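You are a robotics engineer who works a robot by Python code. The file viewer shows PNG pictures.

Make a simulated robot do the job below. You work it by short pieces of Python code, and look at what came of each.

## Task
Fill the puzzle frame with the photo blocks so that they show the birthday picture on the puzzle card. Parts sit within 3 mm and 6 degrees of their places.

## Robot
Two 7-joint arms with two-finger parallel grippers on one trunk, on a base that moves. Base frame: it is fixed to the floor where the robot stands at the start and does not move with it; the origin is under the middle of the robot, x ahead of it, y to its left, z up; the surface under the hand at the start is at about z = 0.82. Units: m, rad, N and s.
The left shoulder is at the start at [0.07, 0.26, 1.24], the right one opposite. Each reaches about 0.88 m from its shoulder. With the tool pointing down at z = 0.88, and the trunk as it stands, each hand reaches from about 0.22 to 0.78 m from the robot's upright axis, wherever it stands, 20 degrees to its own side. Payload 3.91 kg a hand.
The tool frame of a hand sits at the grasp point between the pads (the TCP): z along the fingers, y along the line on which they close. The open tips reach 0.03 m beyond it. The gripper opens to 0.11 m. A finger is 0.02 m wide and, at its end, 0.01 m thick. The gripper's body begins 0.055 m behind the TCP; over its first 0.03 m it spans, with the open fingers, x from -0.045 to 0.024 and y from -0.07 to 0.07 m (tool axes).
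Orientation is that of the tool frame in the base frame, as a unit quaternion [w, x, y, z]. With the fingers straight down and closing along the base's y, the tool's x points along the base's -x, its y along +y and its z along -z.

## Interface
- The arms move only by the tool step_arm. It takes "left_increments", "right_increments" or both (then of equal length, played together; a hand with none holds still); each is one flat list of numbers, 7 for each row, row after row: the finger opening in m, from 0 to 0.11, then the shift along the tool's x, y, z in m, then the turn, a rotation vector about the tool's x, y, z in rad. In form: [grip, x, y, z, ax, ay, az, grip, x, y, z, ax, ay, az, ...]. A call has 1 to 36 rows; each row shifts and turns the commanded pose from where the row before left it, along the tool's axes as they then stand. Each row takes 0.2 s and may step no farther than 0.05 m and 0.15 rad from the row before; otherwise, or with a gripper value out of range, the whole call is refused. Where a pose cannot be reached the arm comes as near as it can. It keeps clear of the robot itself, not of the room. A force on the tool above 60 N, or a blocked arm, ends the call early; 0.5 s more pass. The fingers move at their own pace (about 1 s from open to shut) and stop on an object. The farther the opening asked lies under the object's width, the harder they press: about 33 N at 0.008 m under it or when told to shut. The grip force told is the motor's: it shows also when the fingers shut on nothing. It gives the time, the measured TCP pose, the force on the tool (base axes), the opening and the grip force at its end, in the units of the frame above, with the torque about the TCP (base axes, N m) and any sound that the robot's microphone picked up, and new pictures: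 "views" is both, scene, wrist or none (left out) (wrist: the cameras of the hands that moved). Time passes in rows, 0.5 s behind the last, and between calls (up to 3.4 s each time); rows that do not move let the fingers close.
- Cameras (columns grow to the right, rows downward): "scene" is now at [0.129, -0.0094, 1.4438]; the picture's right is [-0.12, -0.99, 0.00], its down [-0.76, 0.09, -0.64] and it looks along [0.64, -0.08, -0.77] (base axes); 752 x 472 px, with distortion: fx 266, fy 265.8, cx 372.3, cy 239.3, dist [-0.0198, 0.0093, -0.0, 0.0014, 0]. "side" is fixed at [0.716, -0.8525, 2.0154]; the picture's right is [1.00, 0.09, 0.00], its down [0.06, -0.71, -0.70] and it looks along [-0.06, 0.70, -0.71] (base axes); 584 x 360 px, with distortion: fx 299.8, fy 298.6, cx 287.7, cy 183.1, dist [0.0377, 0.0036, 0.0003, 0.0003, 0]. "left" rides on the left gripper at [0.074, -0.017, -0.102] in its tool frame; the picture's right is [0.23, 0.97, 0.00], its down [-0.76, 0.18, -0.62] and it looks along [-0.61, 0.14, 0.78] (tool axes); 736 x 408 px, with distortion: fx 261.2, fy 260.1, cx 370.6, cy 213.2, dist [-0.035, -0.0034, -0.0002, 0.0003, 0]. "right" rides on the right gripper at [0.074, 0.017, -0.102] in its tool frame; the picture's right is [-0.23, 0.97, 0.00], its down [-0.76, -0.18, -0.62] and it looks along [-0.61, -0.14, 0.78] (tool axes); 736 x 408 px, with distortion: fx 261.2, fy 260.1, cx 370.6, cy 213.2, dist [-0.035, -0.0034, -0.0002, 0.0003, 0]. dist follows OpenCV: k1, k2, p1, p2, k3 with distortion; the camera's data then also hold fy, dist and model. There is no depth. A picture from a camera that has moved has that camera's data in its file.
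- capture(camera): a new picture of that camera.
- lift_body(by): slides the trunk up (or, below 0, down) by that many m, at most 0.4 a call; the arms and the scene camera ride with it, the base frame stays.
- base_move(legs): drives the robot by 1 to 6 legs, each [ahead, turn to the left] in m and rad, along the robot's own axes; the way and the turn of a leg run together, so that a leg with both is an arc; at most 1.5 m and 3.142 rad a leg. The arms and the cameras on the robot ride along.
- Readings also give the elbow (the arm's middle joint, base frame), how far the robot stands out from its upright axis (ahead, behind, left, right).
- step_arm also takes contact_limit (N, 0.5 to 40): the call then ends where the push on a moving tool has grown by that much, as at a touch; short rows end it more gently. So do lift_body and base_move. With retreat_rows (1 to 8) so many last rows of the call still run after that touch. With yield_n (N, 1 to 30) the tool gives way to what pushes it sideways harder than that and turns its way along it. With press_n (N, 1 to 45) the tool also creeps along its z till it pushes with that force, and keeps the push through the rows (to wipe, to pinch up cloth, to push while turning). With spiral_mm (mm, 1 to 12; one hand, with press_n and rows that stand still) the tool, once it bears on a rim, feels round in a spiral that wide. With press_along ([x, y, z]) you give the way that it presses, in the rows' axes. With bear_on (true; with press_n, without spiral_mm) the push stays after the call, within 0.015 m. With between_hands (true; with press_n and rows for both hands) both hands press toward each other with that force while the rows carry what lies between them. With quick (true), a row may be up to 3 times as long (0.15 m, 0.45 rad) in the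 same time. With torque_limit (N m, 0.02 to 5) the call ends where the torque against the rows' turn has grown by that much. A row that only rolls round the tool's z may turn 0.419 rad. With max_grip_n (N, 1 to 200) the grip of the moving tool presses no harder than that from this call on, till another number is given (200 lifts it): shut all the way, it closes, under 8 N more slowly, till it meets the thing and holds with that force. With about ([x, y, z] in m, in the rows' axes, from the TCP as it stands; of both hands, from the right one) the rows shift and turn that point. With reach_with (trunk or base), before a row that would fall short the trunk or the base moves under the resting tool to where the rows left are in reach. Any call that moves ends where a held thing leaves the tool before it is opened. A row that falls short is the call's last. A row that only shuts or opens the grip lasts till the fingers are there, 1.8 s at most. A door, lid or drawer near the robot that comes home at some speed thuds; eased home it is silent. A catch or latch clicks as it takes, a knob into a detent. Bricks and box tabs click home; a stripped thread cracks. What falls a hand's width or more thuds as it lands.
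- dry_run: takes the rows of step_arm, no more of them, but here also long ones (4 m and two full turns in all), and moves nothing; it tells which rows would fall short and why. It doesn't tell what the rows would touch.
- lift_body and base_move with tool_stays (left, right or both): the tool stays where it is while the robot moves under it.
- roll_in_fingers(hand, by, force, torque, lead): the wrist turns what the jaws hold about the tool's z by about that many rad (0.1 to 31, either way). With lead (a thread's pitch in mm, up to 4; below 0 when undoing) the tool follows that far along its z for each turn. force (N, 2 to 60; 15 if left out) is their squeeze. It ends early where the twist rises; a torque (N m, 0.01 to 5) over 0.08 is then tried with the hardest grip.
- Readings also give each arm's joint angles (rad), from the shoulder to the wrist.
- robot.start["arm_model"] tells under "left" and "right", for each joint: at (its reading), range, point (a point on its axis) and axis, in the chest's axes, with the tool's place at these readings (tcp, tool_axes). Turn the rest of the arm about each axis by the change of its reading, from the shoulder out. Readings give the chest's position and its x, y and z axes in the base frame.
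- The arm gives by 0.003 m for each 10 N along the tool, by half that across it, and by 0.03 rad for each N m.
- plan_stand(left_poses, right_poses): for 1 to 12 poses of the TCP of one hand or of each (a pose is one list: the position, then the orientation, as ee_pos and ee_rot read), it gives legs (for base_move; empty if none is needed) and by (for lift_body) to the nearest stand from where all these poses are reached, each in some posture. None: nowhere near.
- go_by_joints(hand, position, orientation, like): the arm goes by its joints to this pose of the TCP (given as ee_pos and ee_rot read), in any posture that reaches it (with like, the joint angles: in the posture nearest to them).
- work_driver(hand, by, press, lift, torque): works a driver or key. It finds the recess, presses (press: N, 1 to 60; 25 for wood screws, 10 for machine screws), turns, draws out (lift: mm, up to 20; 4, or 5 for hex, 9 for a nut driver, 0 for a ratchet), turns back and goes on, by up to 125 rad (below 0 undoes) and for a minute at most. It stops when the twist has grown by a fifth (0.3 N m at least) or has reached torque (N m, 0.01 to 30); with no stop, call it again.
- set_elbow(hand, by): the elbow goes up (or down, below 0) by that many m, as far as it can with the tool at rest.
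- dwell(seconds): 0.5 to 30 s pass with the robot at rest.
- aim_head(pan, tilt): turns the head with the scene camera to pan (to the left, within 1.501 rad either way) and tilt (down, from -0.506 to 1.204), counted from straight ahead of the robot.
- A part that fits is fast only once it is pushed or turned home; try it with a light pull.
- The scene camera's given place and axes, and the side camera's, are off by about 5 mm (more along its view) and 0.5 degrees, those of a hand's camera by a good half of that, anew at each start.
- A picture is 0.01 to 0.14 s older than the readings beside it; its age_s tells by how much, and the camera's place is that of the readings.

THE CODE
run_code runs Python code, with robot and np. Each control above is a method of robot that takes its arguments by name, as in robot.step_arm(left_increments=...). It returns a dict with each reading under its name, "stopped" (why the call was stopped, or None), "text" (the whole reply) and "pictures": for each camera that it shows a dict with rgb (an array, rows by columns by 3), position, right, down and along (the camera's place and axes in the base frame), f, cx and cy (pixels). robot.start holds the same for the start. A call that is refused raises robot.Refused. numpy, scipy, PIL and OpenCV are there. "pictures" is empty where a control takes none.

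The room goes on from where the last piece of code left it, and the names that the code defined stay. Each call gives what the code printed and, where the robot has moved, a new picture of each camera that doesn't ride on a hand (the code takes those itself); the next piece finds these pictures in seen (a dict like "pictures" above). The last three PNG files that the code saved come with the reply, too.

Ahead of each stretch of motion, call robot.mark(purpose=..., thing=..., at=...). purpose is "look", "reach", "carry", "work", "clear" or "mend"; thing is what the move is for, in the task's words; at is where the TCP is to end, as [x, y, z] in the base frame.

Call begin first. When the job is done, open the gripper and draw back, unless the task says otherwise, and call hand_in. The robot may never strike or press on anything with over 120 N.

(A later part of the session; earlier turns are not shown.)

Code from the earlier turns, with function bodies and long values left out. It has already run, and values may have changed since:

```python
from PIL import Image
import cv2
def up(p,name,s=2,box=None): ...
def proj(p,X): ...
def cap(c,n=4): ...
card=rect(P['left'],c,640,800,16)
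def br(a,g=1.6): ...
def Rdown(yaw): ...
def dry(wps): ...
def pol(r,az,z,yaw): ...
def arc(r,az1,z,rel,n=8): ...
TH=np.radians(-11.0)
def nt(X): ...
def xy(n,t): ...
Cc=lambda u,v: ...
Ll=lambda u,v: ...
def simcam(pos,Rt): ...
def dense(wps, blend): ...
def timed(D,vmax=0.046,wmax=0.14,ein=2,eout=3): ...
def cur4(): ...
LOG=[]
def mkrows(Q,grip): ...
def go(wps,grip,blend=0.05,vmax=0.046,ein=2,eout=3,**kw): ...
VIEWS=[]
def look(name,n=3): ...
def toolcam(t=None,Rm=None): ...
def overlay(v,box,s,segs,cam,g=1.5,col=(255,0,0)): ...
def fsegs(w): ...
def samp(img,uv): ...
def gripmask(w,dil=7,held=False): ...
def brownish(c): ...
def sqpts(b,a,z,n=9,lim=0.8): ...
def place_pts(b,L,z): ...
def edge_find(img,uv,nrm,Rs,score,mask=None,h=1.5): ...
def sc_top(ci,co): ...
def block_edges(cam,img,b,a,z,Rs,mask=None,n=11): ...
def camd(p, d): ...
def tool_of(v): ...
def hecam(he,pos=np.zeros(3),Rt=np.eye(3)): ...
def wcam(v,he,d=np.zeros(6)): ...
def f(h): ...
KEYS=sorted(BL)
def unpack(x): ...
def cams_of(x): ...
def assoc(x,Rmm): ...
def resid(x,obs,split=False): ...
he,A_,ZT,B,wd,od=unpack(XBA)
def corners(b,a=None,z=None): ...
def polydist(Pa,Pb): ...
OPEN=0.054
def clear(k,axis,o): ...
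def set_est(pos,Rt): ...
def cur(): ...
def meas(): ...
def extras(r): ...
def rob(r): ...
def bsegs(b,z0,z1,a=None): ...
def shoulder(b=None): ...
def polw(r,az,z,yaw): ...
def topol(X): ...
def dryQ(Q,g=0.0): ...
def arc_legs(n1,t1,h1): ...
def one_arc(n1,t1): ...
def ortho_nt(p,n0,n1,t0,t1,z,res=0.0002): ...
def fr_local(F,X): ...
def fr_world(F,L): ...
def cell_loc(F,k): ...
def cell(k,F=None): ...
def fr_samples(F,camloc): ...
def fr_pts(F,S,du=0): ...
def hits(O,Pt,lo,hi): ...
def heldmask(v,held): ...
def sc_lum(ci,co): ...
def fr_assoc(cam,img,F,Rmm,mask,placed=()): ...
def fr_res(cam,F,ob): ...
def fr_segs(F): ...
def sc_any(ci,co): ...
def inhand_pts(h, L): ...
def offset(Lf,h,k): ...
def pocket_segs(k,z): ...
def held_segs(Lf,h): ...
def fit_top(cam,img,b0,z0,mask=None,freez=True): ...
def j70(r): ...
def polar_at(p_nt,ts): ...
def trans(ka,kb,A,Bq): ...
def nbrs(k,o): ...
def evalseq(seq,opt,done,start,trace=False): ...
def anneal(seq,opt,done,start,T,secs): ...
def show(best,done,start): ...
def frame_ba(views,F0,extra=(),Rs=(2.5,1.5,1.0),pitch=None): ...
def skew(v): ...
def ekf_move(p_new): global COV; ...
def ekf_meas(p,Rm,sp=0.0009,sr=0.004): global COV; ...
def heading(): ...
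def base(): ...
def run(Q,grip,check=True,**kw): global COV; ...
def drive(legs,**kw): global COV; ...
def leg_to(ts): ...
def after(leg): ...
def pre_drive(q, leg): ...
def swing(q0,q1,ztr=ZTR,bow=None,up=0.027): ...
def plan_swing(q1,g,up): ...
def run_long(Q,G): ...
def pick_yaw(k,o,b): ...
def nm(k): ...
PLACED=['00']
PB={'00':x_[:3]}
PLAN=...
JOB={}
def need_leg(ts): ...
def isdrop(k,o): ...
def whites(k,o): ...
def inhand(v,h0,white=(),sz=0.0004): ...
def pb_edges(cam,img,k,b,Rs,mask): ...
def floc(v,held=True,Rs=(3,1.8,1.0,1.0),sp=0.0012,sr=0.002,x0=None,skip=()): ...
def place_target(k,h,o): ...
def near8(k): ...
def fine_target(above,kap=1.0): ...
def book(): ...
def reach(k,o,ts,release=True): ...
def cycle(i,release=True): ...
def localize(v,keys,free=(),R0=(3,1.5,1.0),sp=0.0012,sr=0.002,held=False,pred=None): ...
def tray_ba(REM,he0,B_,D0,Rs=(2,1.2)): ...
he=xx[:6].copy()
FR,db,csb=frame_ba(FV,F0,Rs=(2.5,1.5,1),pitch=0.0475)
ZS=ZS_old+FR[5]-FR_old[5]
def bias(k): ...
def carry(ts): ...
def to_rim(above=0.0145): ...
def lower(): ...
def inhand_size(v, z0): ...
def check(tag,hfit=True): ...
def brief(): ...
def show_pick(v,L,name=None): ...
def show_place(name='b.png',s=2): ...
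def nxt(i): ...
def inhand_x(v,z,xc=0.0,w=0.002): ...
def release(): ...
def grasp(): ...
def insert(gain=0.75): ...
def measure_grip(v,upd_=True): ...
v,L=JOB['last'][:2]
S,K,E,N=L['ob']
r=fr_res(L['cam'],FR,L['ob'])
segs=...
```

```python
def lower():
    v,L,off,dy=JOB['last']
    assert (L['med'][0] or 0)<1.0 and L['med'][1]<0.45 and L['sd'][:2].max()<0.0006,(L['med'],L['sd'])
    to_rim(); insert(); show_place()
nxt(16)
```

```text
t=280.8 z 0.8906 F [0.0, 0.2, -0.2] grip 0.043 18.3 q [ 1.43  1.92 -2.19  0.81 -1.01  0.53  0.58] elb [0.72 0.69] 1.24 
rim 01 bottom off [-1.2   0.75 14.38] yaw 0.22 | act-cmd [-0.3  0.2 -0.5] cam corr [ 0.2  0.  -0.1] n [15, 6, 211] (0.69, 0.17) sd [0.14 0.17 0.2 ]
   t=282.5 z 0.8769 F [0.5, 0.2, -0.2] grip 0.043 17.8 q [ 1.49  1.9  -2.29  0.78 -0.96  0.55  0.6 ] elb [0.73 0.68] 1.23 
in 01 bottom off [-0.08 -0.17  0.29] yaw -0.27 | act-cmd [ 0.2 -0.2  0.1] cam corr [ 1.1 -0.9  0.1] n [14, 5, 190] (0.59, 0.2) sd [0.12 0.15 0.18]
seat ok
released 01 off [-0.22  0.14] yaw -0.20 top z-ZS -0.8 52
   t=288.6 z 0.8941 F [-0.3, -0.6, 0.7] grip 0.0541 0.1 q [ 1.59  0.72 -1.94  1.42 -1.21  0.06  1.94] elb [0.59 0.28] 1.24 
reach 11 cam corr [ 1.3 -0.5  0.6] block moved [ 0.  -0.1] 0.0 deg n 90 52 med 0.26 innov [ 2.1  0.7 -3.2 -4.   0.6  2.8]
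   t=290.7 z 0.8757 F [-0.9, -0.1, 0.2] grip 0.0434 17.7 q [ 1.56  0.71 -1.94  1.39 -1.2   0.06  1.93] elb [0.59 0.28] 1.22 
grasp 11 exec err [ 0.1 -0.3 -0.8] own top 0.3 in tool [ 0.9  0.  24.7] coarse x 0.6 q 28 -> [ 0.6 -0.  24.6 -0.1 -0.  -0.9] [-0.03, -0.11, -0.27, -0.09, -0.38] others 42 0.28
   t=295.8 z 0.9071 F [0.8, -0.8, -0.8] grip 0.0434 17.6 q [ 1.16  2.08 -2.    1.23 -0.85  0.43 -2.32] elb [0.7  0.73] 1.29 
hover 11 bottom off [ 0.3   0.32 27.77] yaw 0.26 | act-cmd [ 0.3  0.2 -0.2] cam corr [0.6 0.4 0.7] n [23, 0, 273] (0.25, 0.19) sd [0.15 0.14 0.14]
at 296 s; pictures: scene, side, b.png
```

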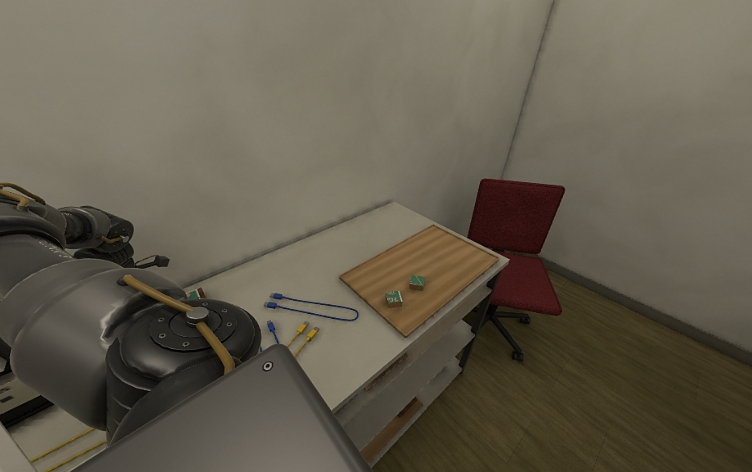

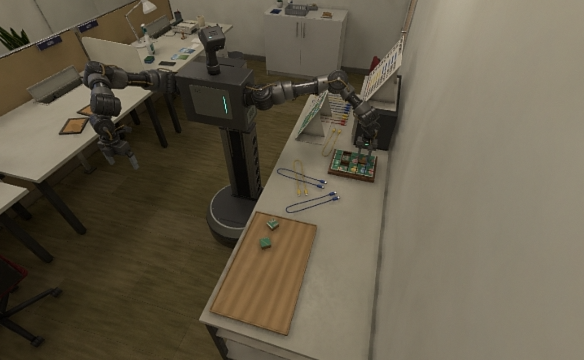

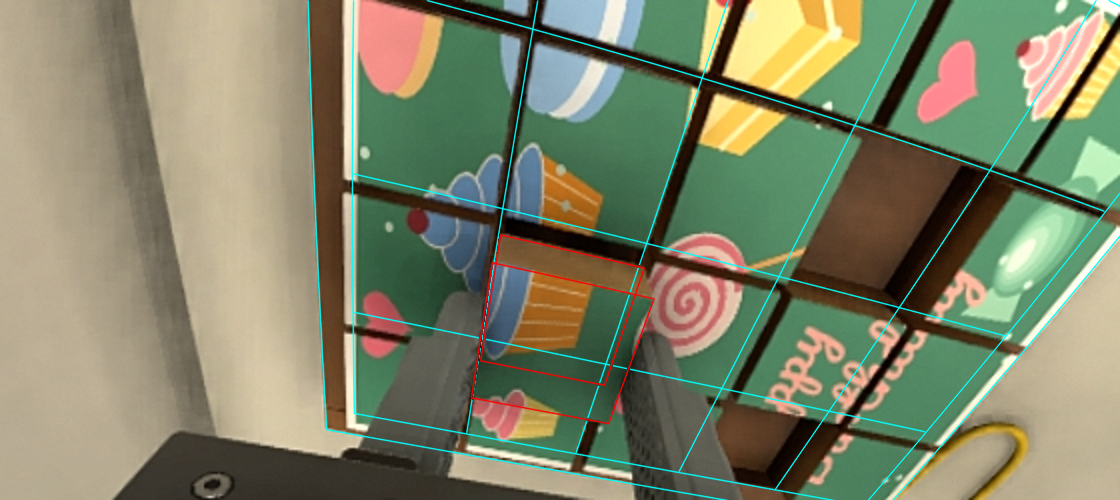

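```python
def nxt_drop(i):
    lower(); assert JOB['ok']; release()
    prev=JOB['k']; v=VIEWS[-1]; L=floc(v,skip=[prev]); x_,n_=fit_top(L['cam'],v['rgb'],PB[prev],ZS,gripmask(v['grip'],3),True)
    assert abs(x_[3]-ZS)<0.002 and n_>40 and np.abs((fr_local(FR,np.r_[PB[prev][:2],0])-cell_loc(FR,prev))[:2]).max()<0.0012
    if i is None: return
    k,o,a,b=PLAN[i]; reach(k,o,a,release=False); grasp(); carry(b); show_place()
nxt_drop(17)
```

```text
t=296.6 z 0.8933 F [0.3, 0.3, 0.2] grip 0.0434 17.6 q [ 1.19  2.06 -2.06  1.22 -0.82  0.43 -2.31] elb [0.71 0.73] 1.29 
   in-hand change [ 0.4  0.2 -0.   0.1  0.6 -2.6] [0.06, None, -0.15, -0.09, -0.37]
rim 11 bottom off [ 0.05 -0.83 14.1 ] yaw -0.19 | act-cmd [ 0.2 -0.3 -0.5] cam corr [-0.1 -0.4  0. ] n [23, 0, 251] (0.21, 0.2) sd [0.13 0.12 0.13]
   t=297.8 z 0.8869 F [-0.1, 0.6, -0.7] grip 0.0434 18.1 q [ 1.2   2.06 -2.08  1.21 -0.81  0.43 -2.31] elb [0.71 0.73] 1.28 
in 11 bottom off [0.27 0.04 8.56] yaw -0.16 | act-cmd [ 0.4 -0.2  0.6] cam corr [-0.  -0.1  0.5] n [23, 1, 242] (0.2, 0.18) sd [0.12 0.12 0.12]
drop ok
   t=298.8 z 0.8869 F [0.5, -0.3, 0.6] grip 0.0541 0.1 q [ 1.2   2.06 -2.08  1.21 -0.81  0.43 -2.31] elb [0.71 0.73] 1.28 
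released 11 off [-0.35  0.41] yaw -0.39 top z-ZS -0.6 52
   t=303.3 z 0.8976 F [0.2, 0.3, -0.4] grip 0.0541 0.1 q [ 1.56  0.52 -2.06  0.72 -1.23  0.35 -0.71] elb [0.53 0.24] 1.22 
reach 32 cam corr [-0.3 -0.9 -0.3] block moved [0.2 0.6] -0.4 deg n 60 60 med 0.35 innov [ 0.2  1.3  0.2  2.4 -3.9  0.2]
   t=305.1 z 0.8736 F [0.1, -0.8, 0.1] grip 0.0431 19.0 q [ 1.52  0.49 -2.07  0.67 -1.19  0.37 -0.73] elb [0.52 0.24] 1.20 
grasp 32 exec err [-0.5  0.6  0.4] own top 0.5 in tool [ 0.5 -0.6 24.8] coarse x -0.1 q 29 -> [-0.1 -0.  24.7 -0.1  0.1  1.2] [-0.0, 0.02, -0.01, -0.07, -0.7] others 0 0.00
   t=309.4 z 0.9070 F [0.9, 0.7, -1.0] grip 0.0431 19.7 q [ 1.31  2.25 -1.86  1.72 -1.05  0.09 -0.54] elb [0.67 0.79] 1.29 
hover 32 bottom off [-0.21 -0.23 27.98] yaw -0.05 | act-cmd [-0.2 -0.2 -0. ] cam corr [ 1.  -1.5  1.1] n [0, 37, 188] (0.1, 0.2) sd [0.15 0.17 0.12]
at 309 s; pictures: scene, side, c.png, b.png
```

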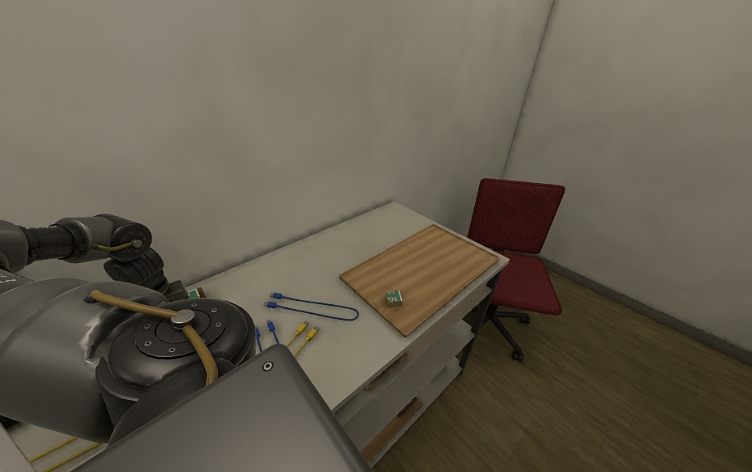

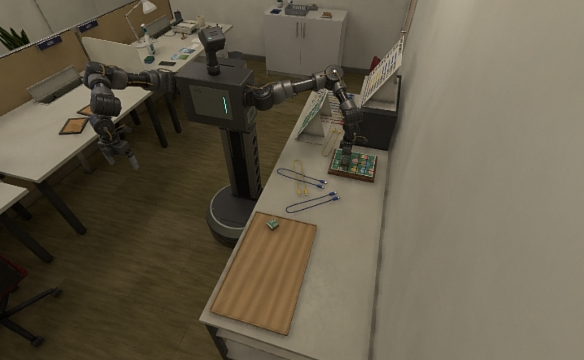

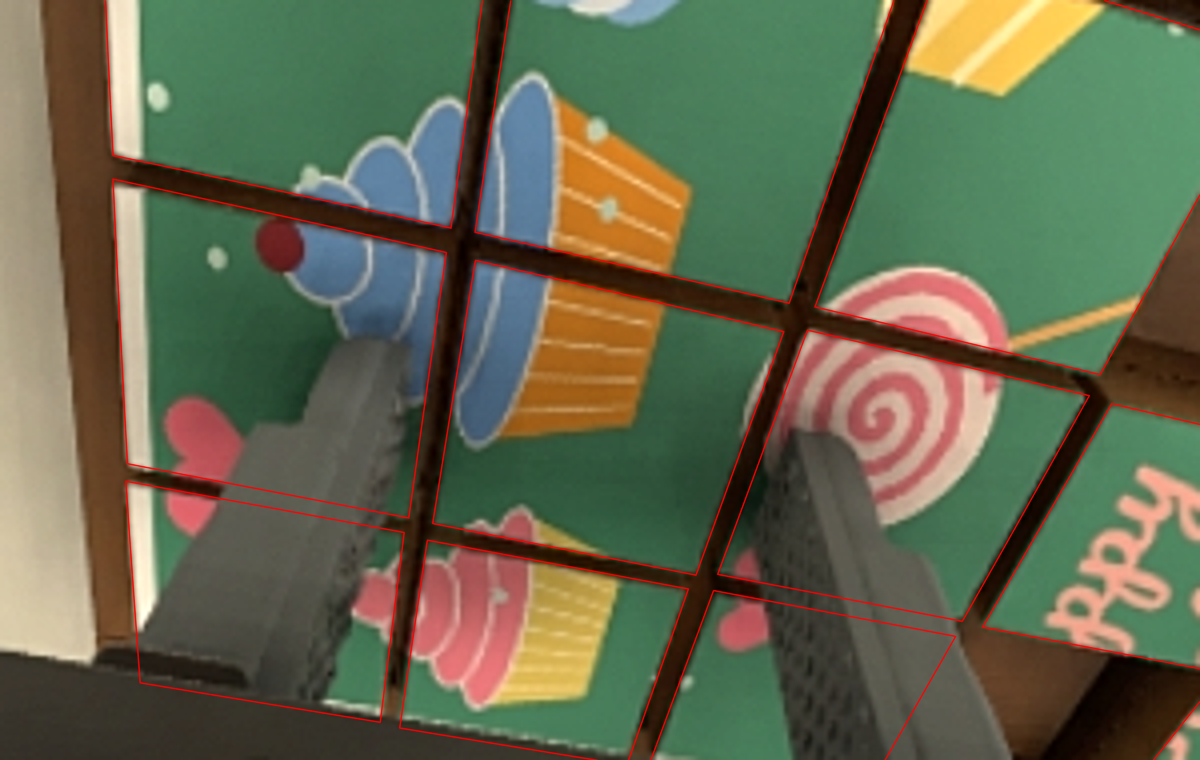

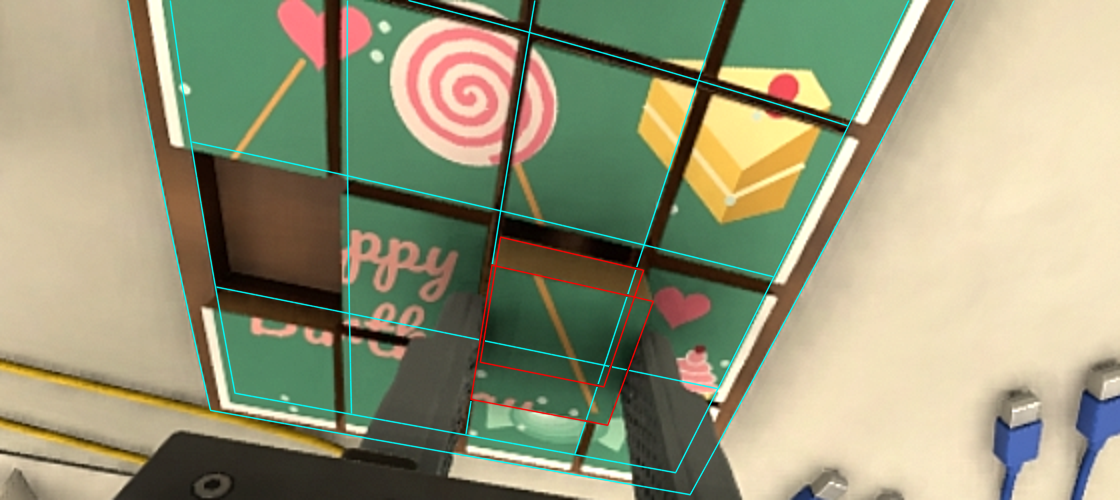

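```python
nxt_drop(18)
```

```text
t=310.2 z 0.8922 F [0.5, -0.8, -0.4] grip 0.0431 18.8 q [ 1.33  2.23 -1.91  1.7  -1.03  0.08 -0.55] elb [0.68 0.79] 1.28 
rim 32 bottom off [ 0.03 -0.02 14.7 ] yaw 0.05 | act-cmd [-0.1 -0.1  0.2] cam corr [ 0.9 -0.1  0.5] n [0, 28, 165] (0.07, 0.2) sd [0.13 0.15 0.12]
   t=311.4 z 0.8863 F [0.3, -0.3, -0.5] grip 0.0431 18.8 q [ 1.36  2.23 -1.94  1.69 -1.03  0.06 -0.56] elb [0.68 0.79] 1.27 
in 32 bottom off [ 0.05 -0.19  7.52] yaw 0.00 | act-cmd [-0.2 -0.4  0. ] cam corr [ 0.8 -0.9 -0. ] n [0, 28, 158] (0.12, 0.17) sd [0.13 0.15 0.12]
drop ok
   t=311.9 z 0.8854 F [-0.7, -0.2, 0.2] grip 0.0541 0.1 q [ 1.36  2.23 -1.94  1.69 -1.03  0.06 -0.56] elb [0.68 0.79] 1.27 
released 32 off [-0.56  0.32] yaw 0.05 top z-ZS -0.7 60
   t=315.8 z 0.8965 F [-0.2, 0.0, 0.1] grip 0.0541 0.1 q [ 1.59  0.88 -1.93  1.46 -1.23  0.05  1.59] elb [0.64 0.32] 1.24 
reach 30 cam corr [ 0.7  0.3 -1.2] block moved [-0.5 -0.2] -0.7 deg n 53 53 med 0.19 innov [-0.2 -0.  -0.6  3.8  2.8 -0.3]
   t=317.7 z 0.8737 F [-0.1, 1.4, -0.4] grip 0.0432 17.9 q [ 1.54  0.87 -1.94  1.43 -1.19  0.04  1.56] elb [0.64 0.32] 1.23 
grasp 30 exec err [-0.2 -0.3  0.1] own top 0.3 in tool [ 0.4 -0.1 24.9] coarse x 0.3 q 27 -> [ 0.4 -0.2 24.7 -0.   0.2 -2.1] [0.04, None, -0.19, -0.18, -0.29] others 0 0.00
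   t=322.6 z 0.9075 F [0.2, -0.4, 0.2] grip 0.0432 17.4 q [ 1.18  2.35 -2.03  1.65 -0.81  0.22 -2.27] elb [0.65 0.82] 1.32 
hover 30 bottom off [-0.48 -0.33 28.39] yaw 0.26 | act-cmd [-0.5  0.5  0.4] cam corr [ 0.4 -0.4 -0.6] n [14, 11, 211] (0.11, 0.14) sd [0.16 0.14 0.14]
at 323 s; pictures: scene, side, c.png, b.png
```

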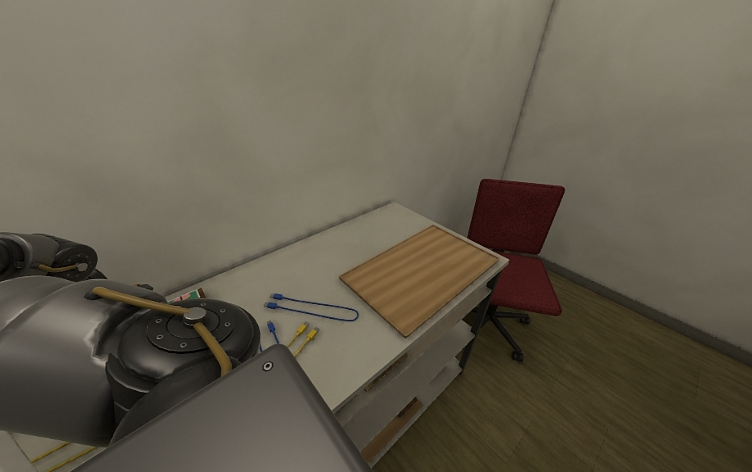

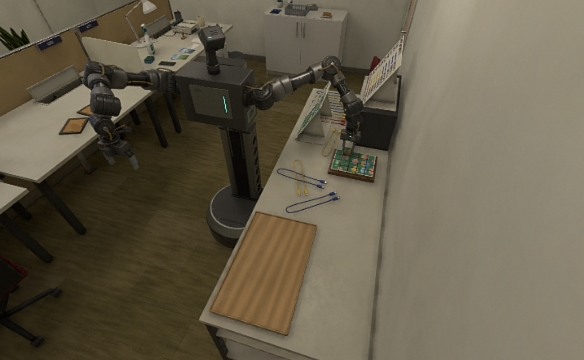

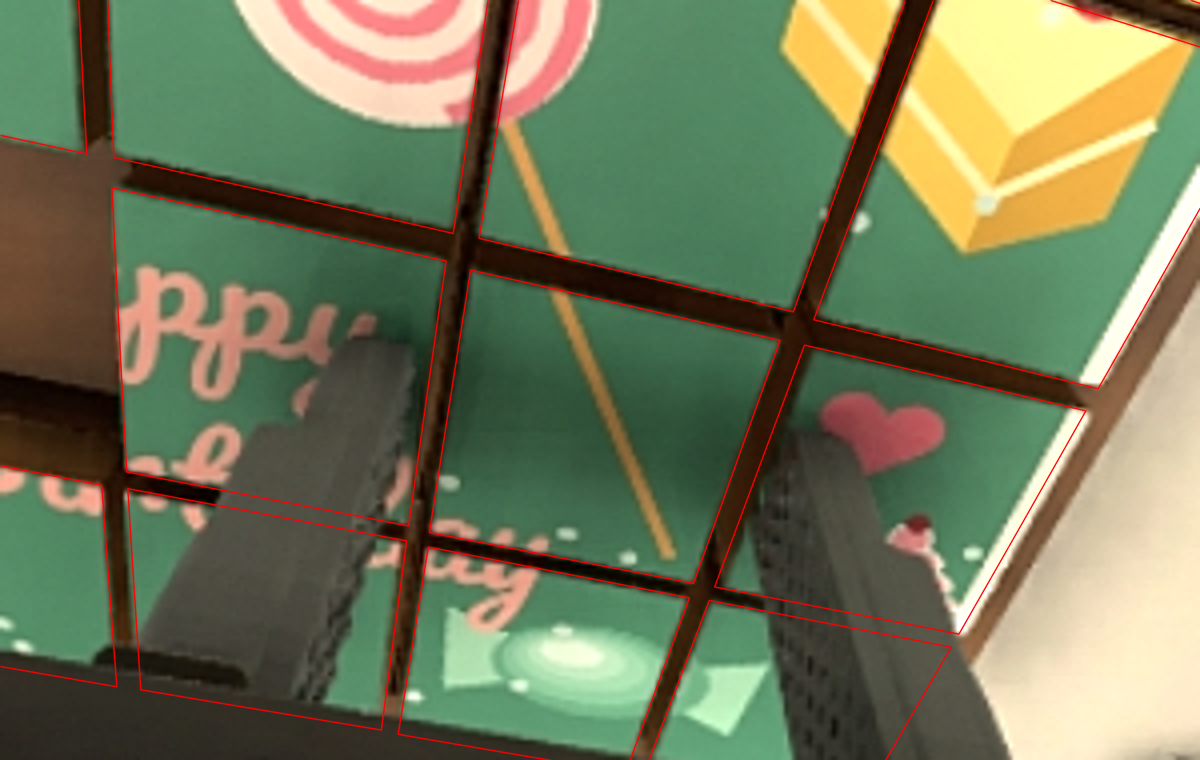

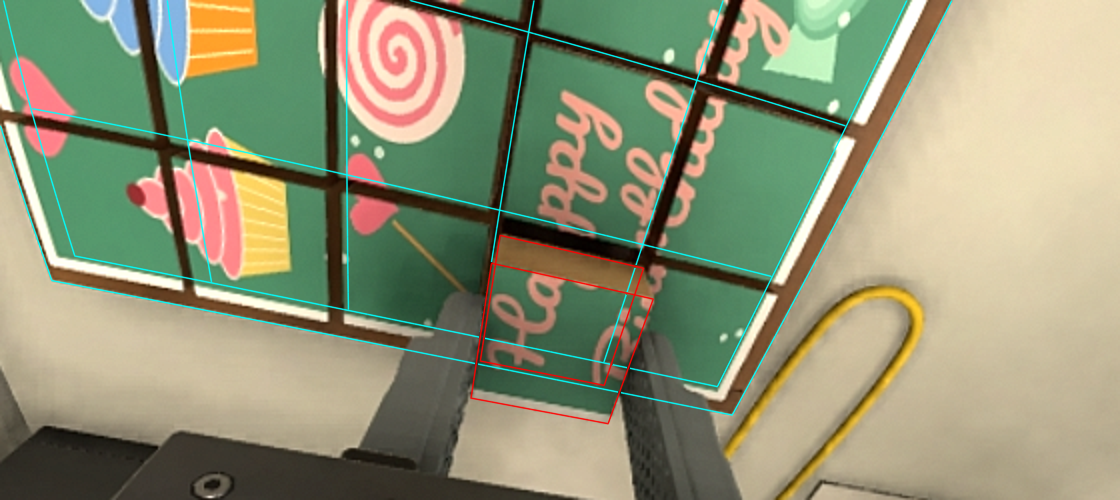

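```python
nxt_drop(None)
```

```text
t=323.3 z 0.8946 F [1.3, 0.5, 0.3] grip 0.0432 17.9 q [ 1.21  2.33 -2.07  1.63 -0.79  0.21 -2.28] elb [0.65 0.82] 1.32 
   in-hand change [ 0.4  0.3  0.   0.2  0.3 -2.3] [0.13, None, 0.01, 0.05, -0.32]
rim 30 bottom off [ 0.26 -1.41 14.74] yaw -0.22 | act-cmd [ 0.1 -0.1  0.3] cam corr [ 1.  -1.   0.9] n [14, 0, 198] (0.13, 0.16) sd [0.15 0.13 0.14]
   t=324.3 z 0.8852 F [-0.5, 0.1, 0.6] grip 0.0432 17.5 q [ 1.23  2.32 -2.1   1.62 -0.78  0.2  -2.28] elb [0.65 0.81] 1.31 
in 30 bottom off [ 0.33 -0.64  7.19] yaw -0.16 | act-cmd [ 0.3  0.  -0.2] cam corr [-0.2 -1.3  0.4] n [14, 0, 191] (0.1, 0.14) sd [0.14 0.12 0.14]
drop ok
   t=325.1 z 0.8873 F [0.2, 0.4, -0.2] grip 0.0539 0.1 q [ 1.23  2.33 -2.1   1.62 -0.78  0.2  -2.28] elb [0.65 0.81] 1.31 
released 30 off [-0.25 -0.62] yaw 0.10 top z-ZS -0.9 54
at 325 s; pictures: scene, side, b.png, c.png
```

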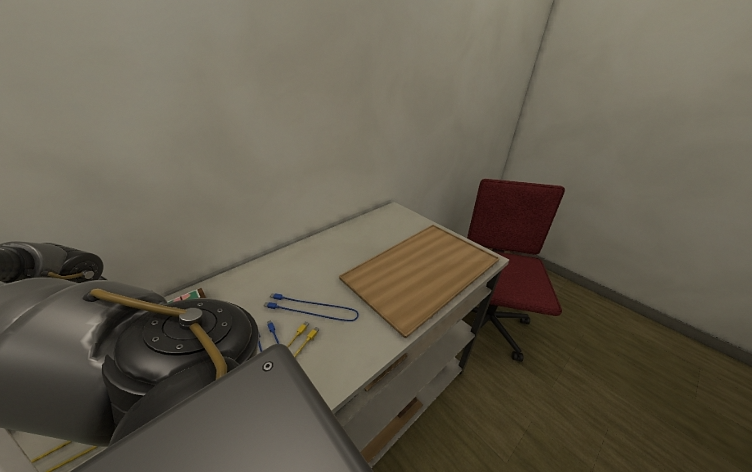

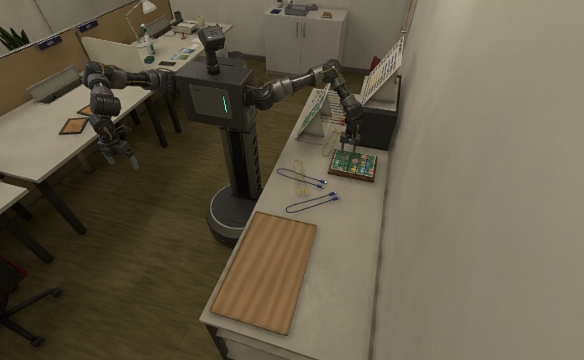

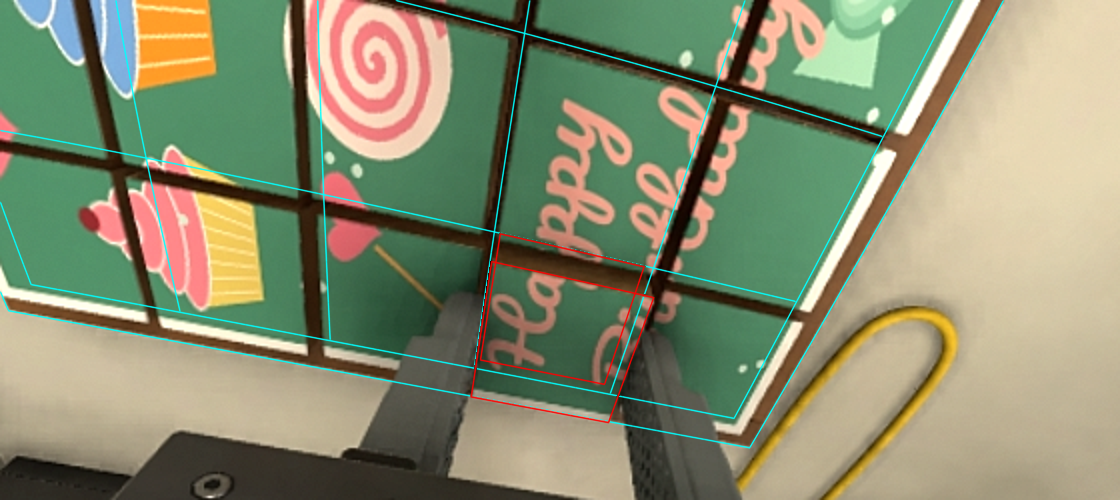

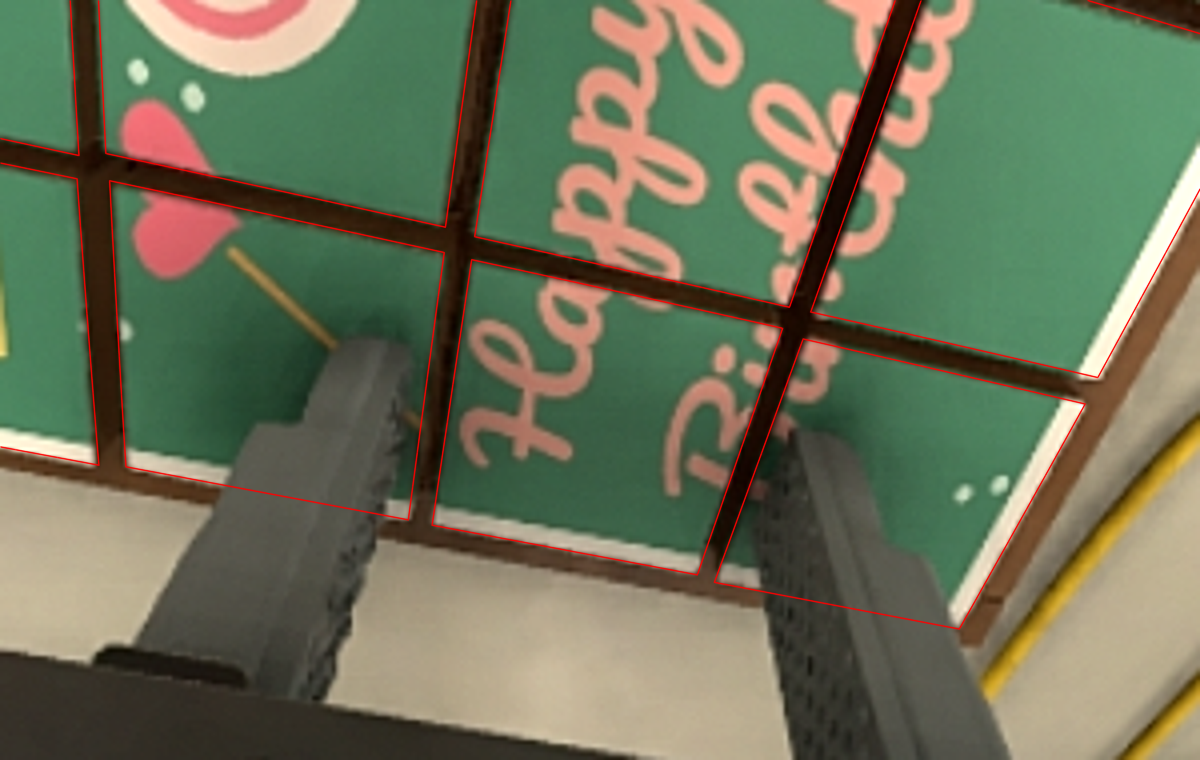

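```python
m=gripmask(0.11,5); G=np.array([[u,w,ZS] for u in np.linspace(-0.12,0.12,13) for w in np.linspace(-0.095,0.095,11)]); GW=fr_world(FR,G)
cand=[]
for n_ in np.arange(0.74,0.95,0.03):
  for t_ in(0.36,0.40,0.44,0.47):
    for z in(0.94,0.97,1.0,1.03):
      for yw in range(-270,-160,10):
        p=np.r_[xy(n_,t_),z]; r_,az=topol(p)
        if not 0.48<r_<0.6: continue
        uv=proj(hecam(he,p,Rdown(TH+np.radians(yw))),GW); ok=(uv[:,0]>2)&(uv[:,0]<733)&(uv[:,1]>2)&(uv[:,1]<405)
        ok[ok]=~m[uv[ok,1].astype(int),uv[ok,0].astype(int)]
        cand.append((round(ok.mean(),2),-abs(yw+270),n_,t_,z,yw))
cand.sort(reverse=True); shown=0
def retreat_path(n_,t_,z,yw):
    c=cur4(); q=np.r_[xy(n_,t_),z,TH+np.radians(yw)]; mid=c+0.6*(q-c); mid[2]=0.93
    return timed(dense([c,c+[0,0,0.042,0],mid,q],[0.025,0.05]))
for zz in(0.94,0.97,1.0,1.03):
    for c_ in [c for c in cand if c[4]==zz][:3]:
        Q=retreat_path(*c_[2:]); print(np.round(c_,2),len(Q),dryQ(Q,0.11)[:110])
```

```text
[   0.58  -90.      0.92    0.44    0.94 -180.  ] 15 every row is in reach
[   0.57  -80.      0.92    0.4     0.94 -190.  ] 14 every row is in reach
[   0.57  -80.      0.89    0.44    0.94 -190.  ] 14 every row is in reach
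[   0.66  -80.      0.89    0.4     0.97 -190.  ] 14 every row is in reach
[   0.66  -90.      0.92    0.44    0.97 -180.  ] 15 every row is in reach
[   0.65  -80.      0.92    0.4     0.97 -190.  ] 14 every row is in reach
[   0.73  -80.      0.92    0.36    1.   -190.  ] 14 every row is in reach
[   0.73  -80.      0.89    0.4     1.   -190.  ] 14 every row is in reach
[   0.73  -80.      0.89    0.36    1.   -190.  ] 14 every row is in reach
[   0.8   -80.      0.92    0.36    1.03 -190.  ] 14 every row is in reach
[   0.8   -80.      0.89    0.36    1.03 -190.  ] 14 every row is in reach
[   0.76  -60.      0.8     0.36    1.03 -210.  ] 12 every row is in reach
at 325 s; pictures: scene, side
```

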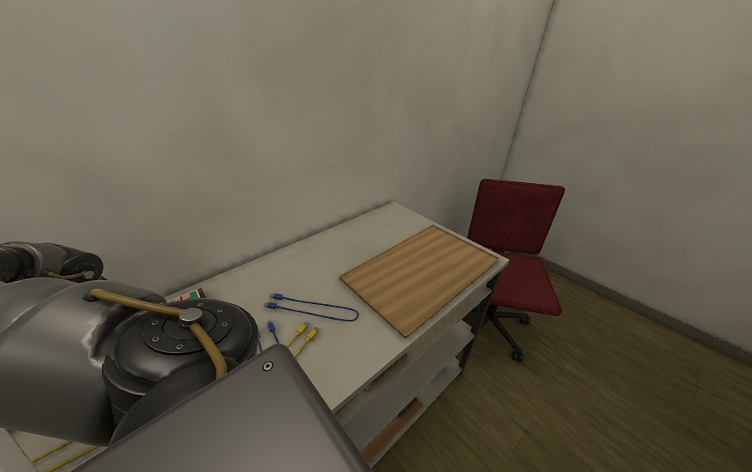

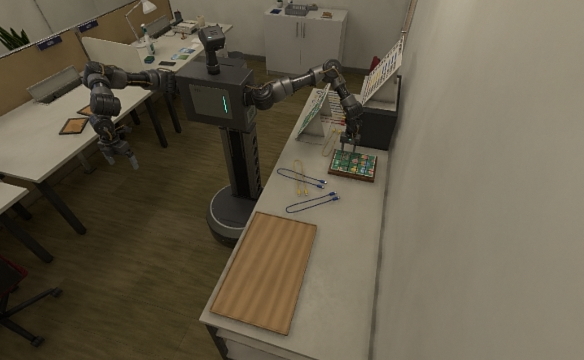

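```python
Q=retreat_path(0.89,0.36,1.03,-190); G=np.full(len(Q),0.11); G[:2]=OPEN
robot.mark(purpose='clear',thing='puzzle frame',at=Q[-1][:3].tolist())
r=run(Q,G)
vF=look('final',6); LF=floc(vF,held=False); print(LF['n'],LF['med'],LF['d'])
VN={w['name']:w for w in VIEWS}
bb=(0.725,1.01,0.545,0.785); acc=0; ws=0
for n,held in(('final',False),('rel30',True),('rel32',True),('rel11',True)):
    v=VN[n]
    if n!='final':
        miss={'rel30':[],'rel32':['30'],'rel11':['30','32']}[n]; keep=list(PLACED); PLACED[:]=[k for k in keep if k not in miss]; L=floc(v); PLACED[:]=keep
    else: L=LF; miss=[]
    cam=L['cam']; im=ortho_nt(cam,*bb,ZS,0.0003).astype(np.float32)
    mk=dict(cam); mk['rgb']=np.repeat((~gripmask(v['grip'],9))[...,None],3,2).astype(np.uint8)*255; w=(ortho_nt(mk,*bb,ZS,0.0003)[...,:1]>250)*{'final':1.0,'rel30':300.,'rel32':10.,'rel11':10.}[n]
    N_,T_=np.meshgrid(np.arange(bb[1],bb[0],-0.0003),np.arange(bb[3],bb[2],-0.0003),indexing='ij')
    for k in miss:
        c=nt(cell(k)); w[(np.abs(N_-c[0])<0.025)&(np.abs(T_-c[1])<0.025)]=0
    acc=acc+im*w; ws=ws+w
mos=br(acc/np.maximum(ws,1e-6),1.4); ref=cv2.resize(br(card,1.5),(int(640*mos.shape[0]/800),mos.shape[0]))
Image.fromarray(np.hstack([mos,ref])).save('a.png')
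up(br(vF,1.4),'b.png',2)
pS=cap('side',6); up(br(pS,1.5),'c.png',5,(250,60,430,260))
for k in KEYS:
    o=(fr_local(FR,np.r_[PB[k][:2],0])-cell_loc(FR,k))[:2]*1000; print(k,o.round(1),'%.1f deg'%np.degrees(PB[k][2]-FR[2]),'final-view shift',(LF['pboff'][k][:2]*1000).round(1) if k in LF['pboff'] else None)
print([l for t in LOG for l in t.split('\n') if 'sound' in l.lower() or 'thud' in l.lower() or 'bump' in l.lower()])
```

```text
t=328.7 z 1.0314 F [0.1, 0.0, -0.4] grip 0.11 0.1 q [-0.15  1.8  -0.12  1.1  -1.43  0.33 -0.62] elb [0.73 0.54] 1.32 
[0, 15, 342] (0.39, 0.14) [-0.      0.0003  0.0005 -0.0009  0.0007  0.0008]
00 [ 0.2 -0.6] 0.2 deg final-view shift [-0.1  0.1]
01 [-0.2 -0. ] -0.2 deg final-view shift [0.  0.1]
02 [-0.3  0.5] 0.2 deg final-view shift [0. 0.]
03 [-0.  -0.1] -0.0 deg final-view shift [-0.2 -0.1]
10 [ 0.2 -0.1] 0.1 deg final-view shift [0.1 0. ]
11 [-0.4  0.4] -0.4 deg final-view shift [-0.  0.]
12 [0.2 0.2] 0.1 deg final-view shift [0.  0.1]
13 [0.1 0.6] -0.2 deg final-view shift [-0.3 -0. ]
20 [-0.2 -0.7] -0.0 deg final-view shift [-0.1  0.1]
21 [ 0.1 -0.4] -0.0 deg final-view shift [0.2 0.1]
22 [ 0.2 -0.1] -0.1 deg final-view shift [0.1 0.1]
23 [-0.4  0.5] -0.2 deg final-view shift [ 0.2 -0.1]
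30 [-0.3 -0.6] 0.1 deg final-view shift [0.1 0.1]
31 [-0.1 -0. ] 0.1 deg final-view shift [ 0.2 -0.1]
32 [-0.6  0.3] 0.1 deg final-view shift [0.1 0.1]
33 [-0.4  0.5] 0.1 deg final-view shift [-0.  -0.3]
40 [0.2 0.2] -0.1 deg final-view shift [-0.  0.]
41 [ 0.6 -0.2] 0.3 deg final-view shift [-0.1  0.1]
42 [0.2 0.2] -0.2 deg final-view shift [-0.  0.]
43 [0.4 0.5] -0.1 deg final-view shift None
[]
at 329 s; pictures: scene, side, a.png, b.png, c.png
```

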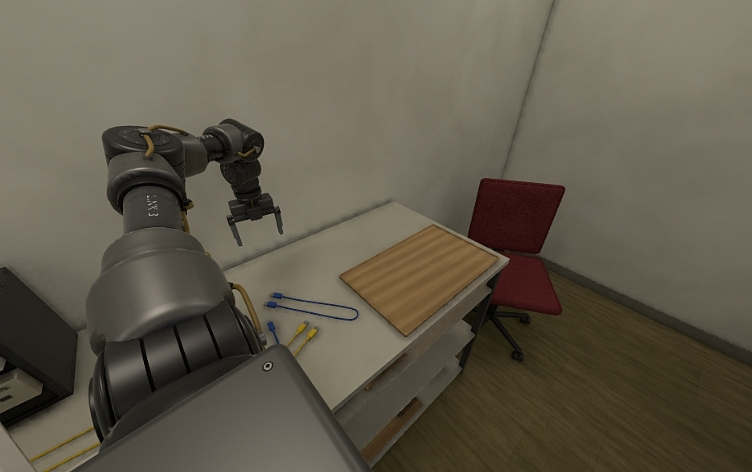

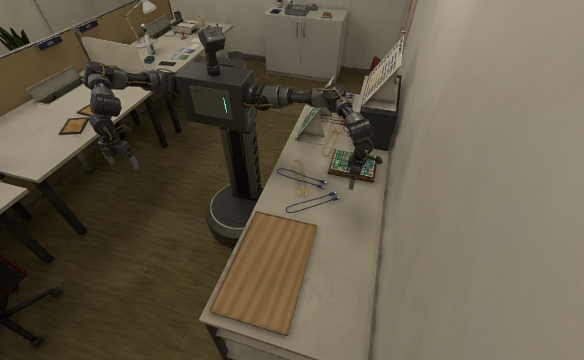

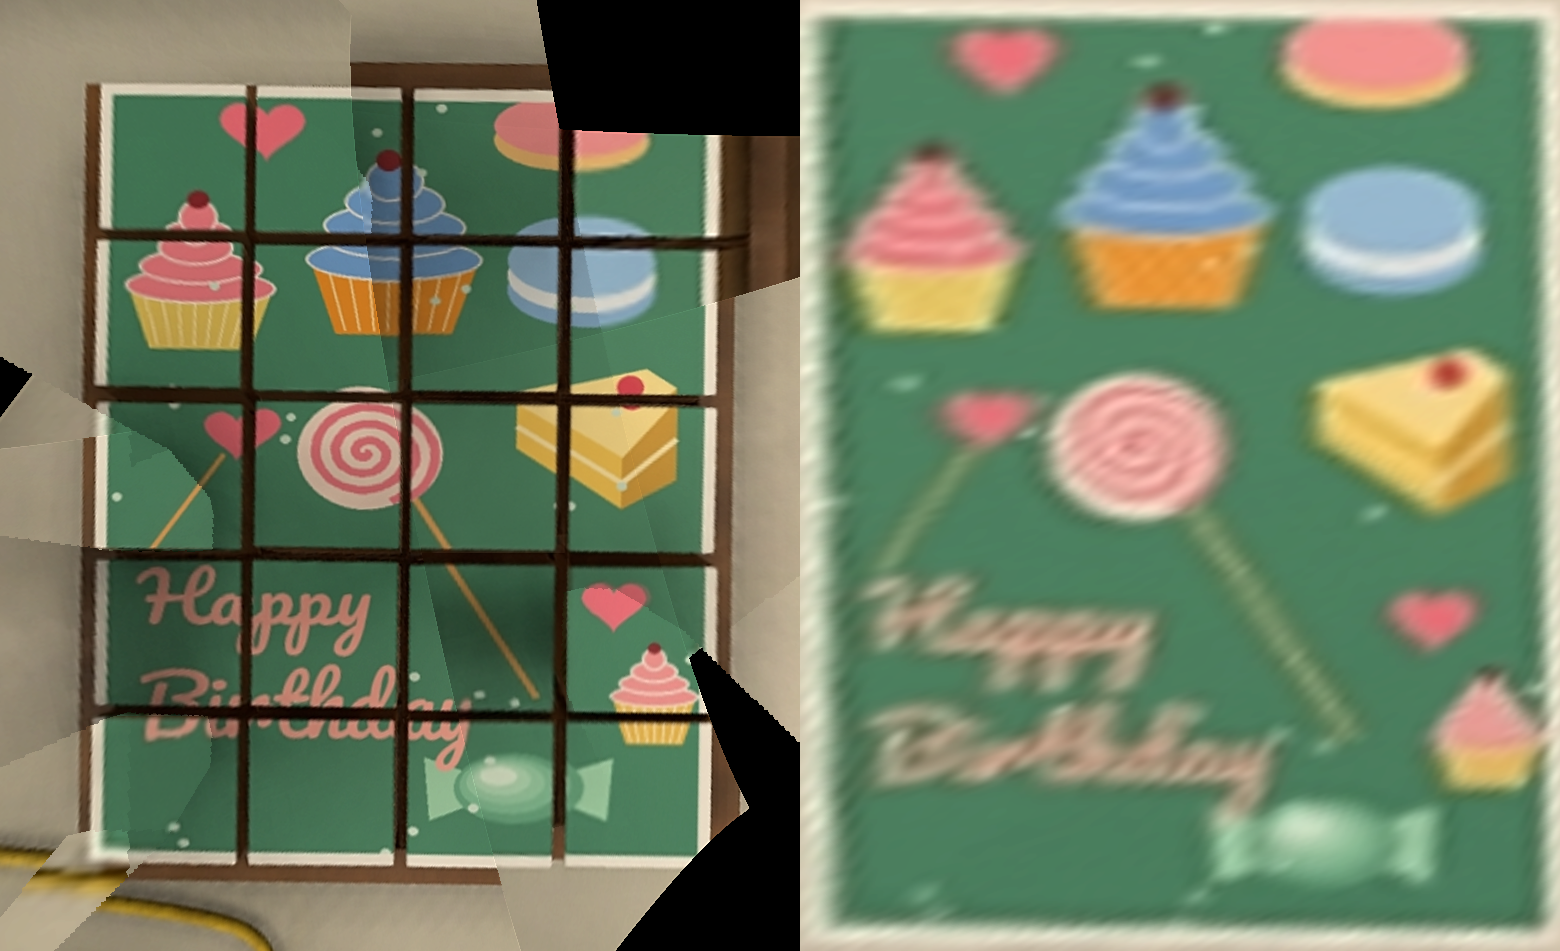

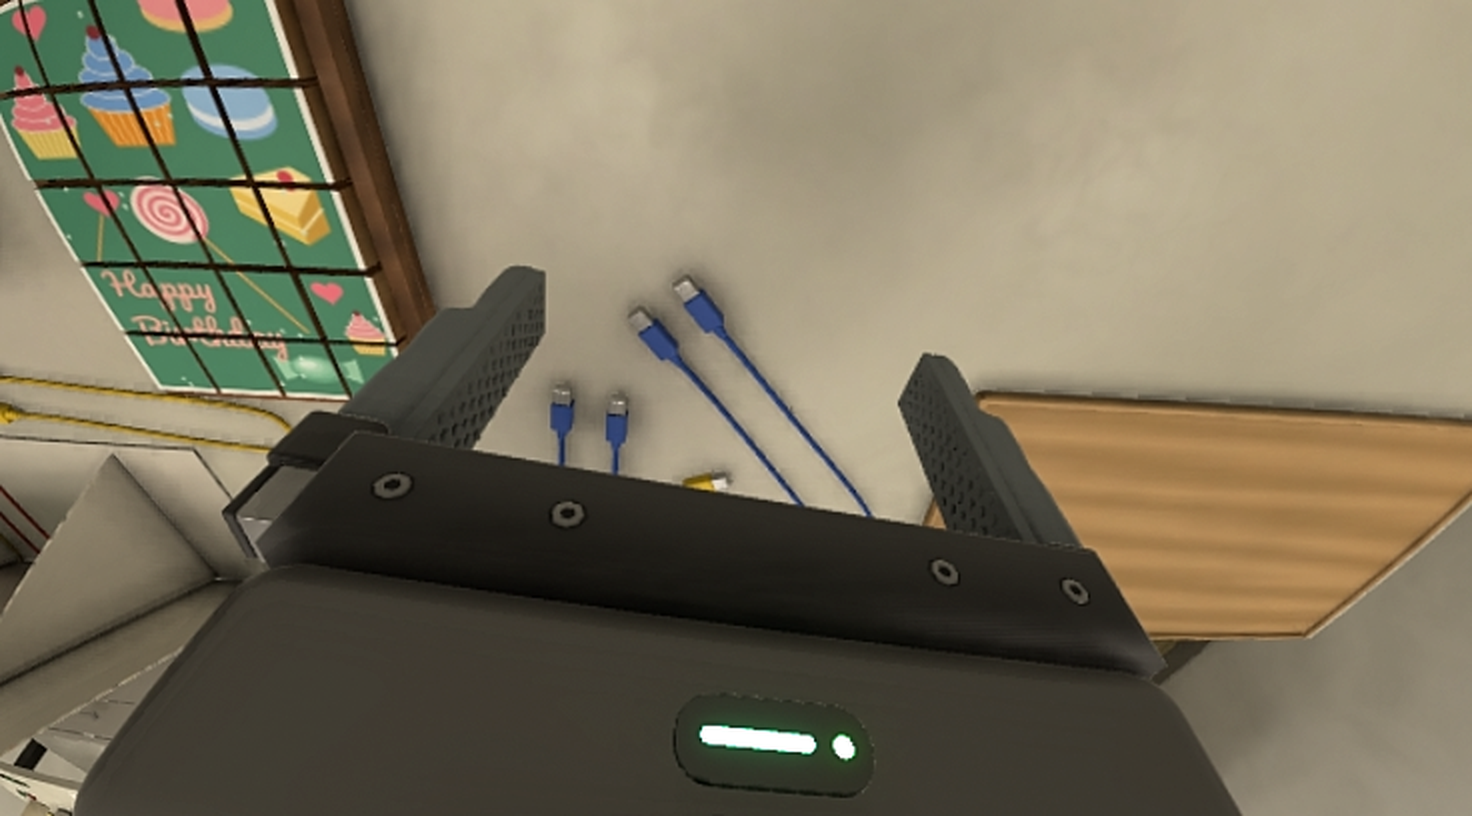

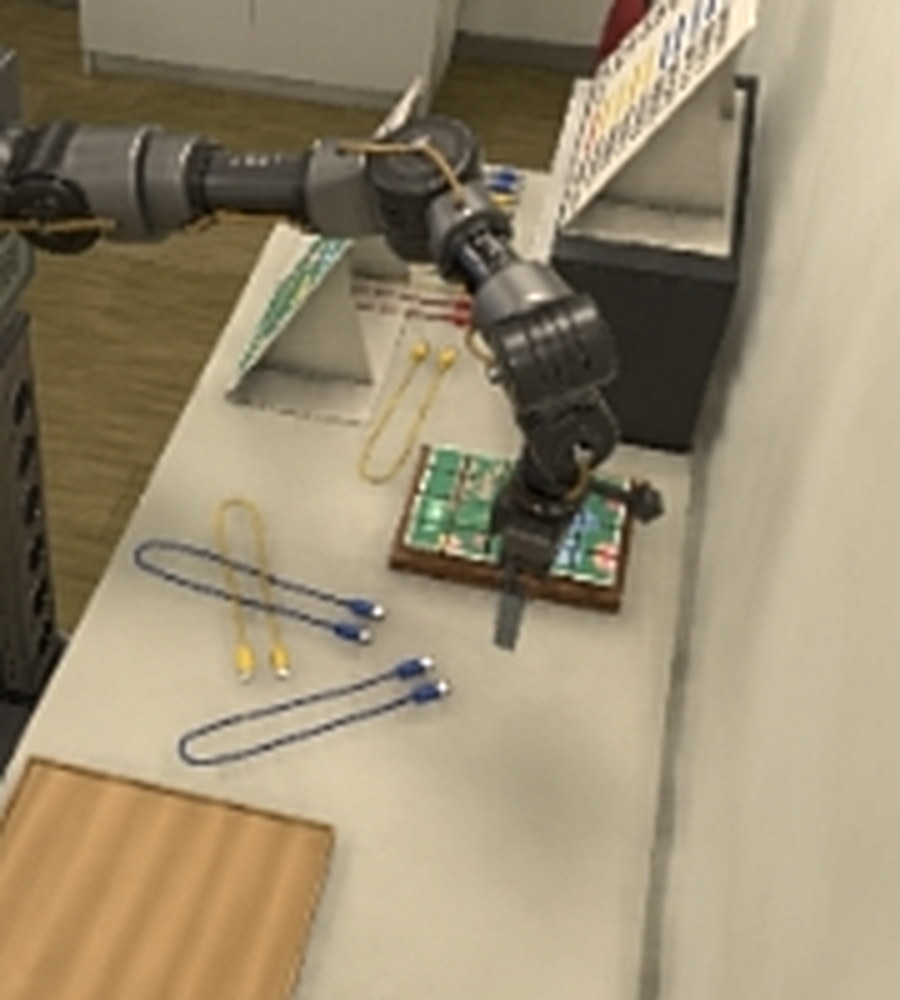

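Request:
hand_in()

```text
Handed in.
```

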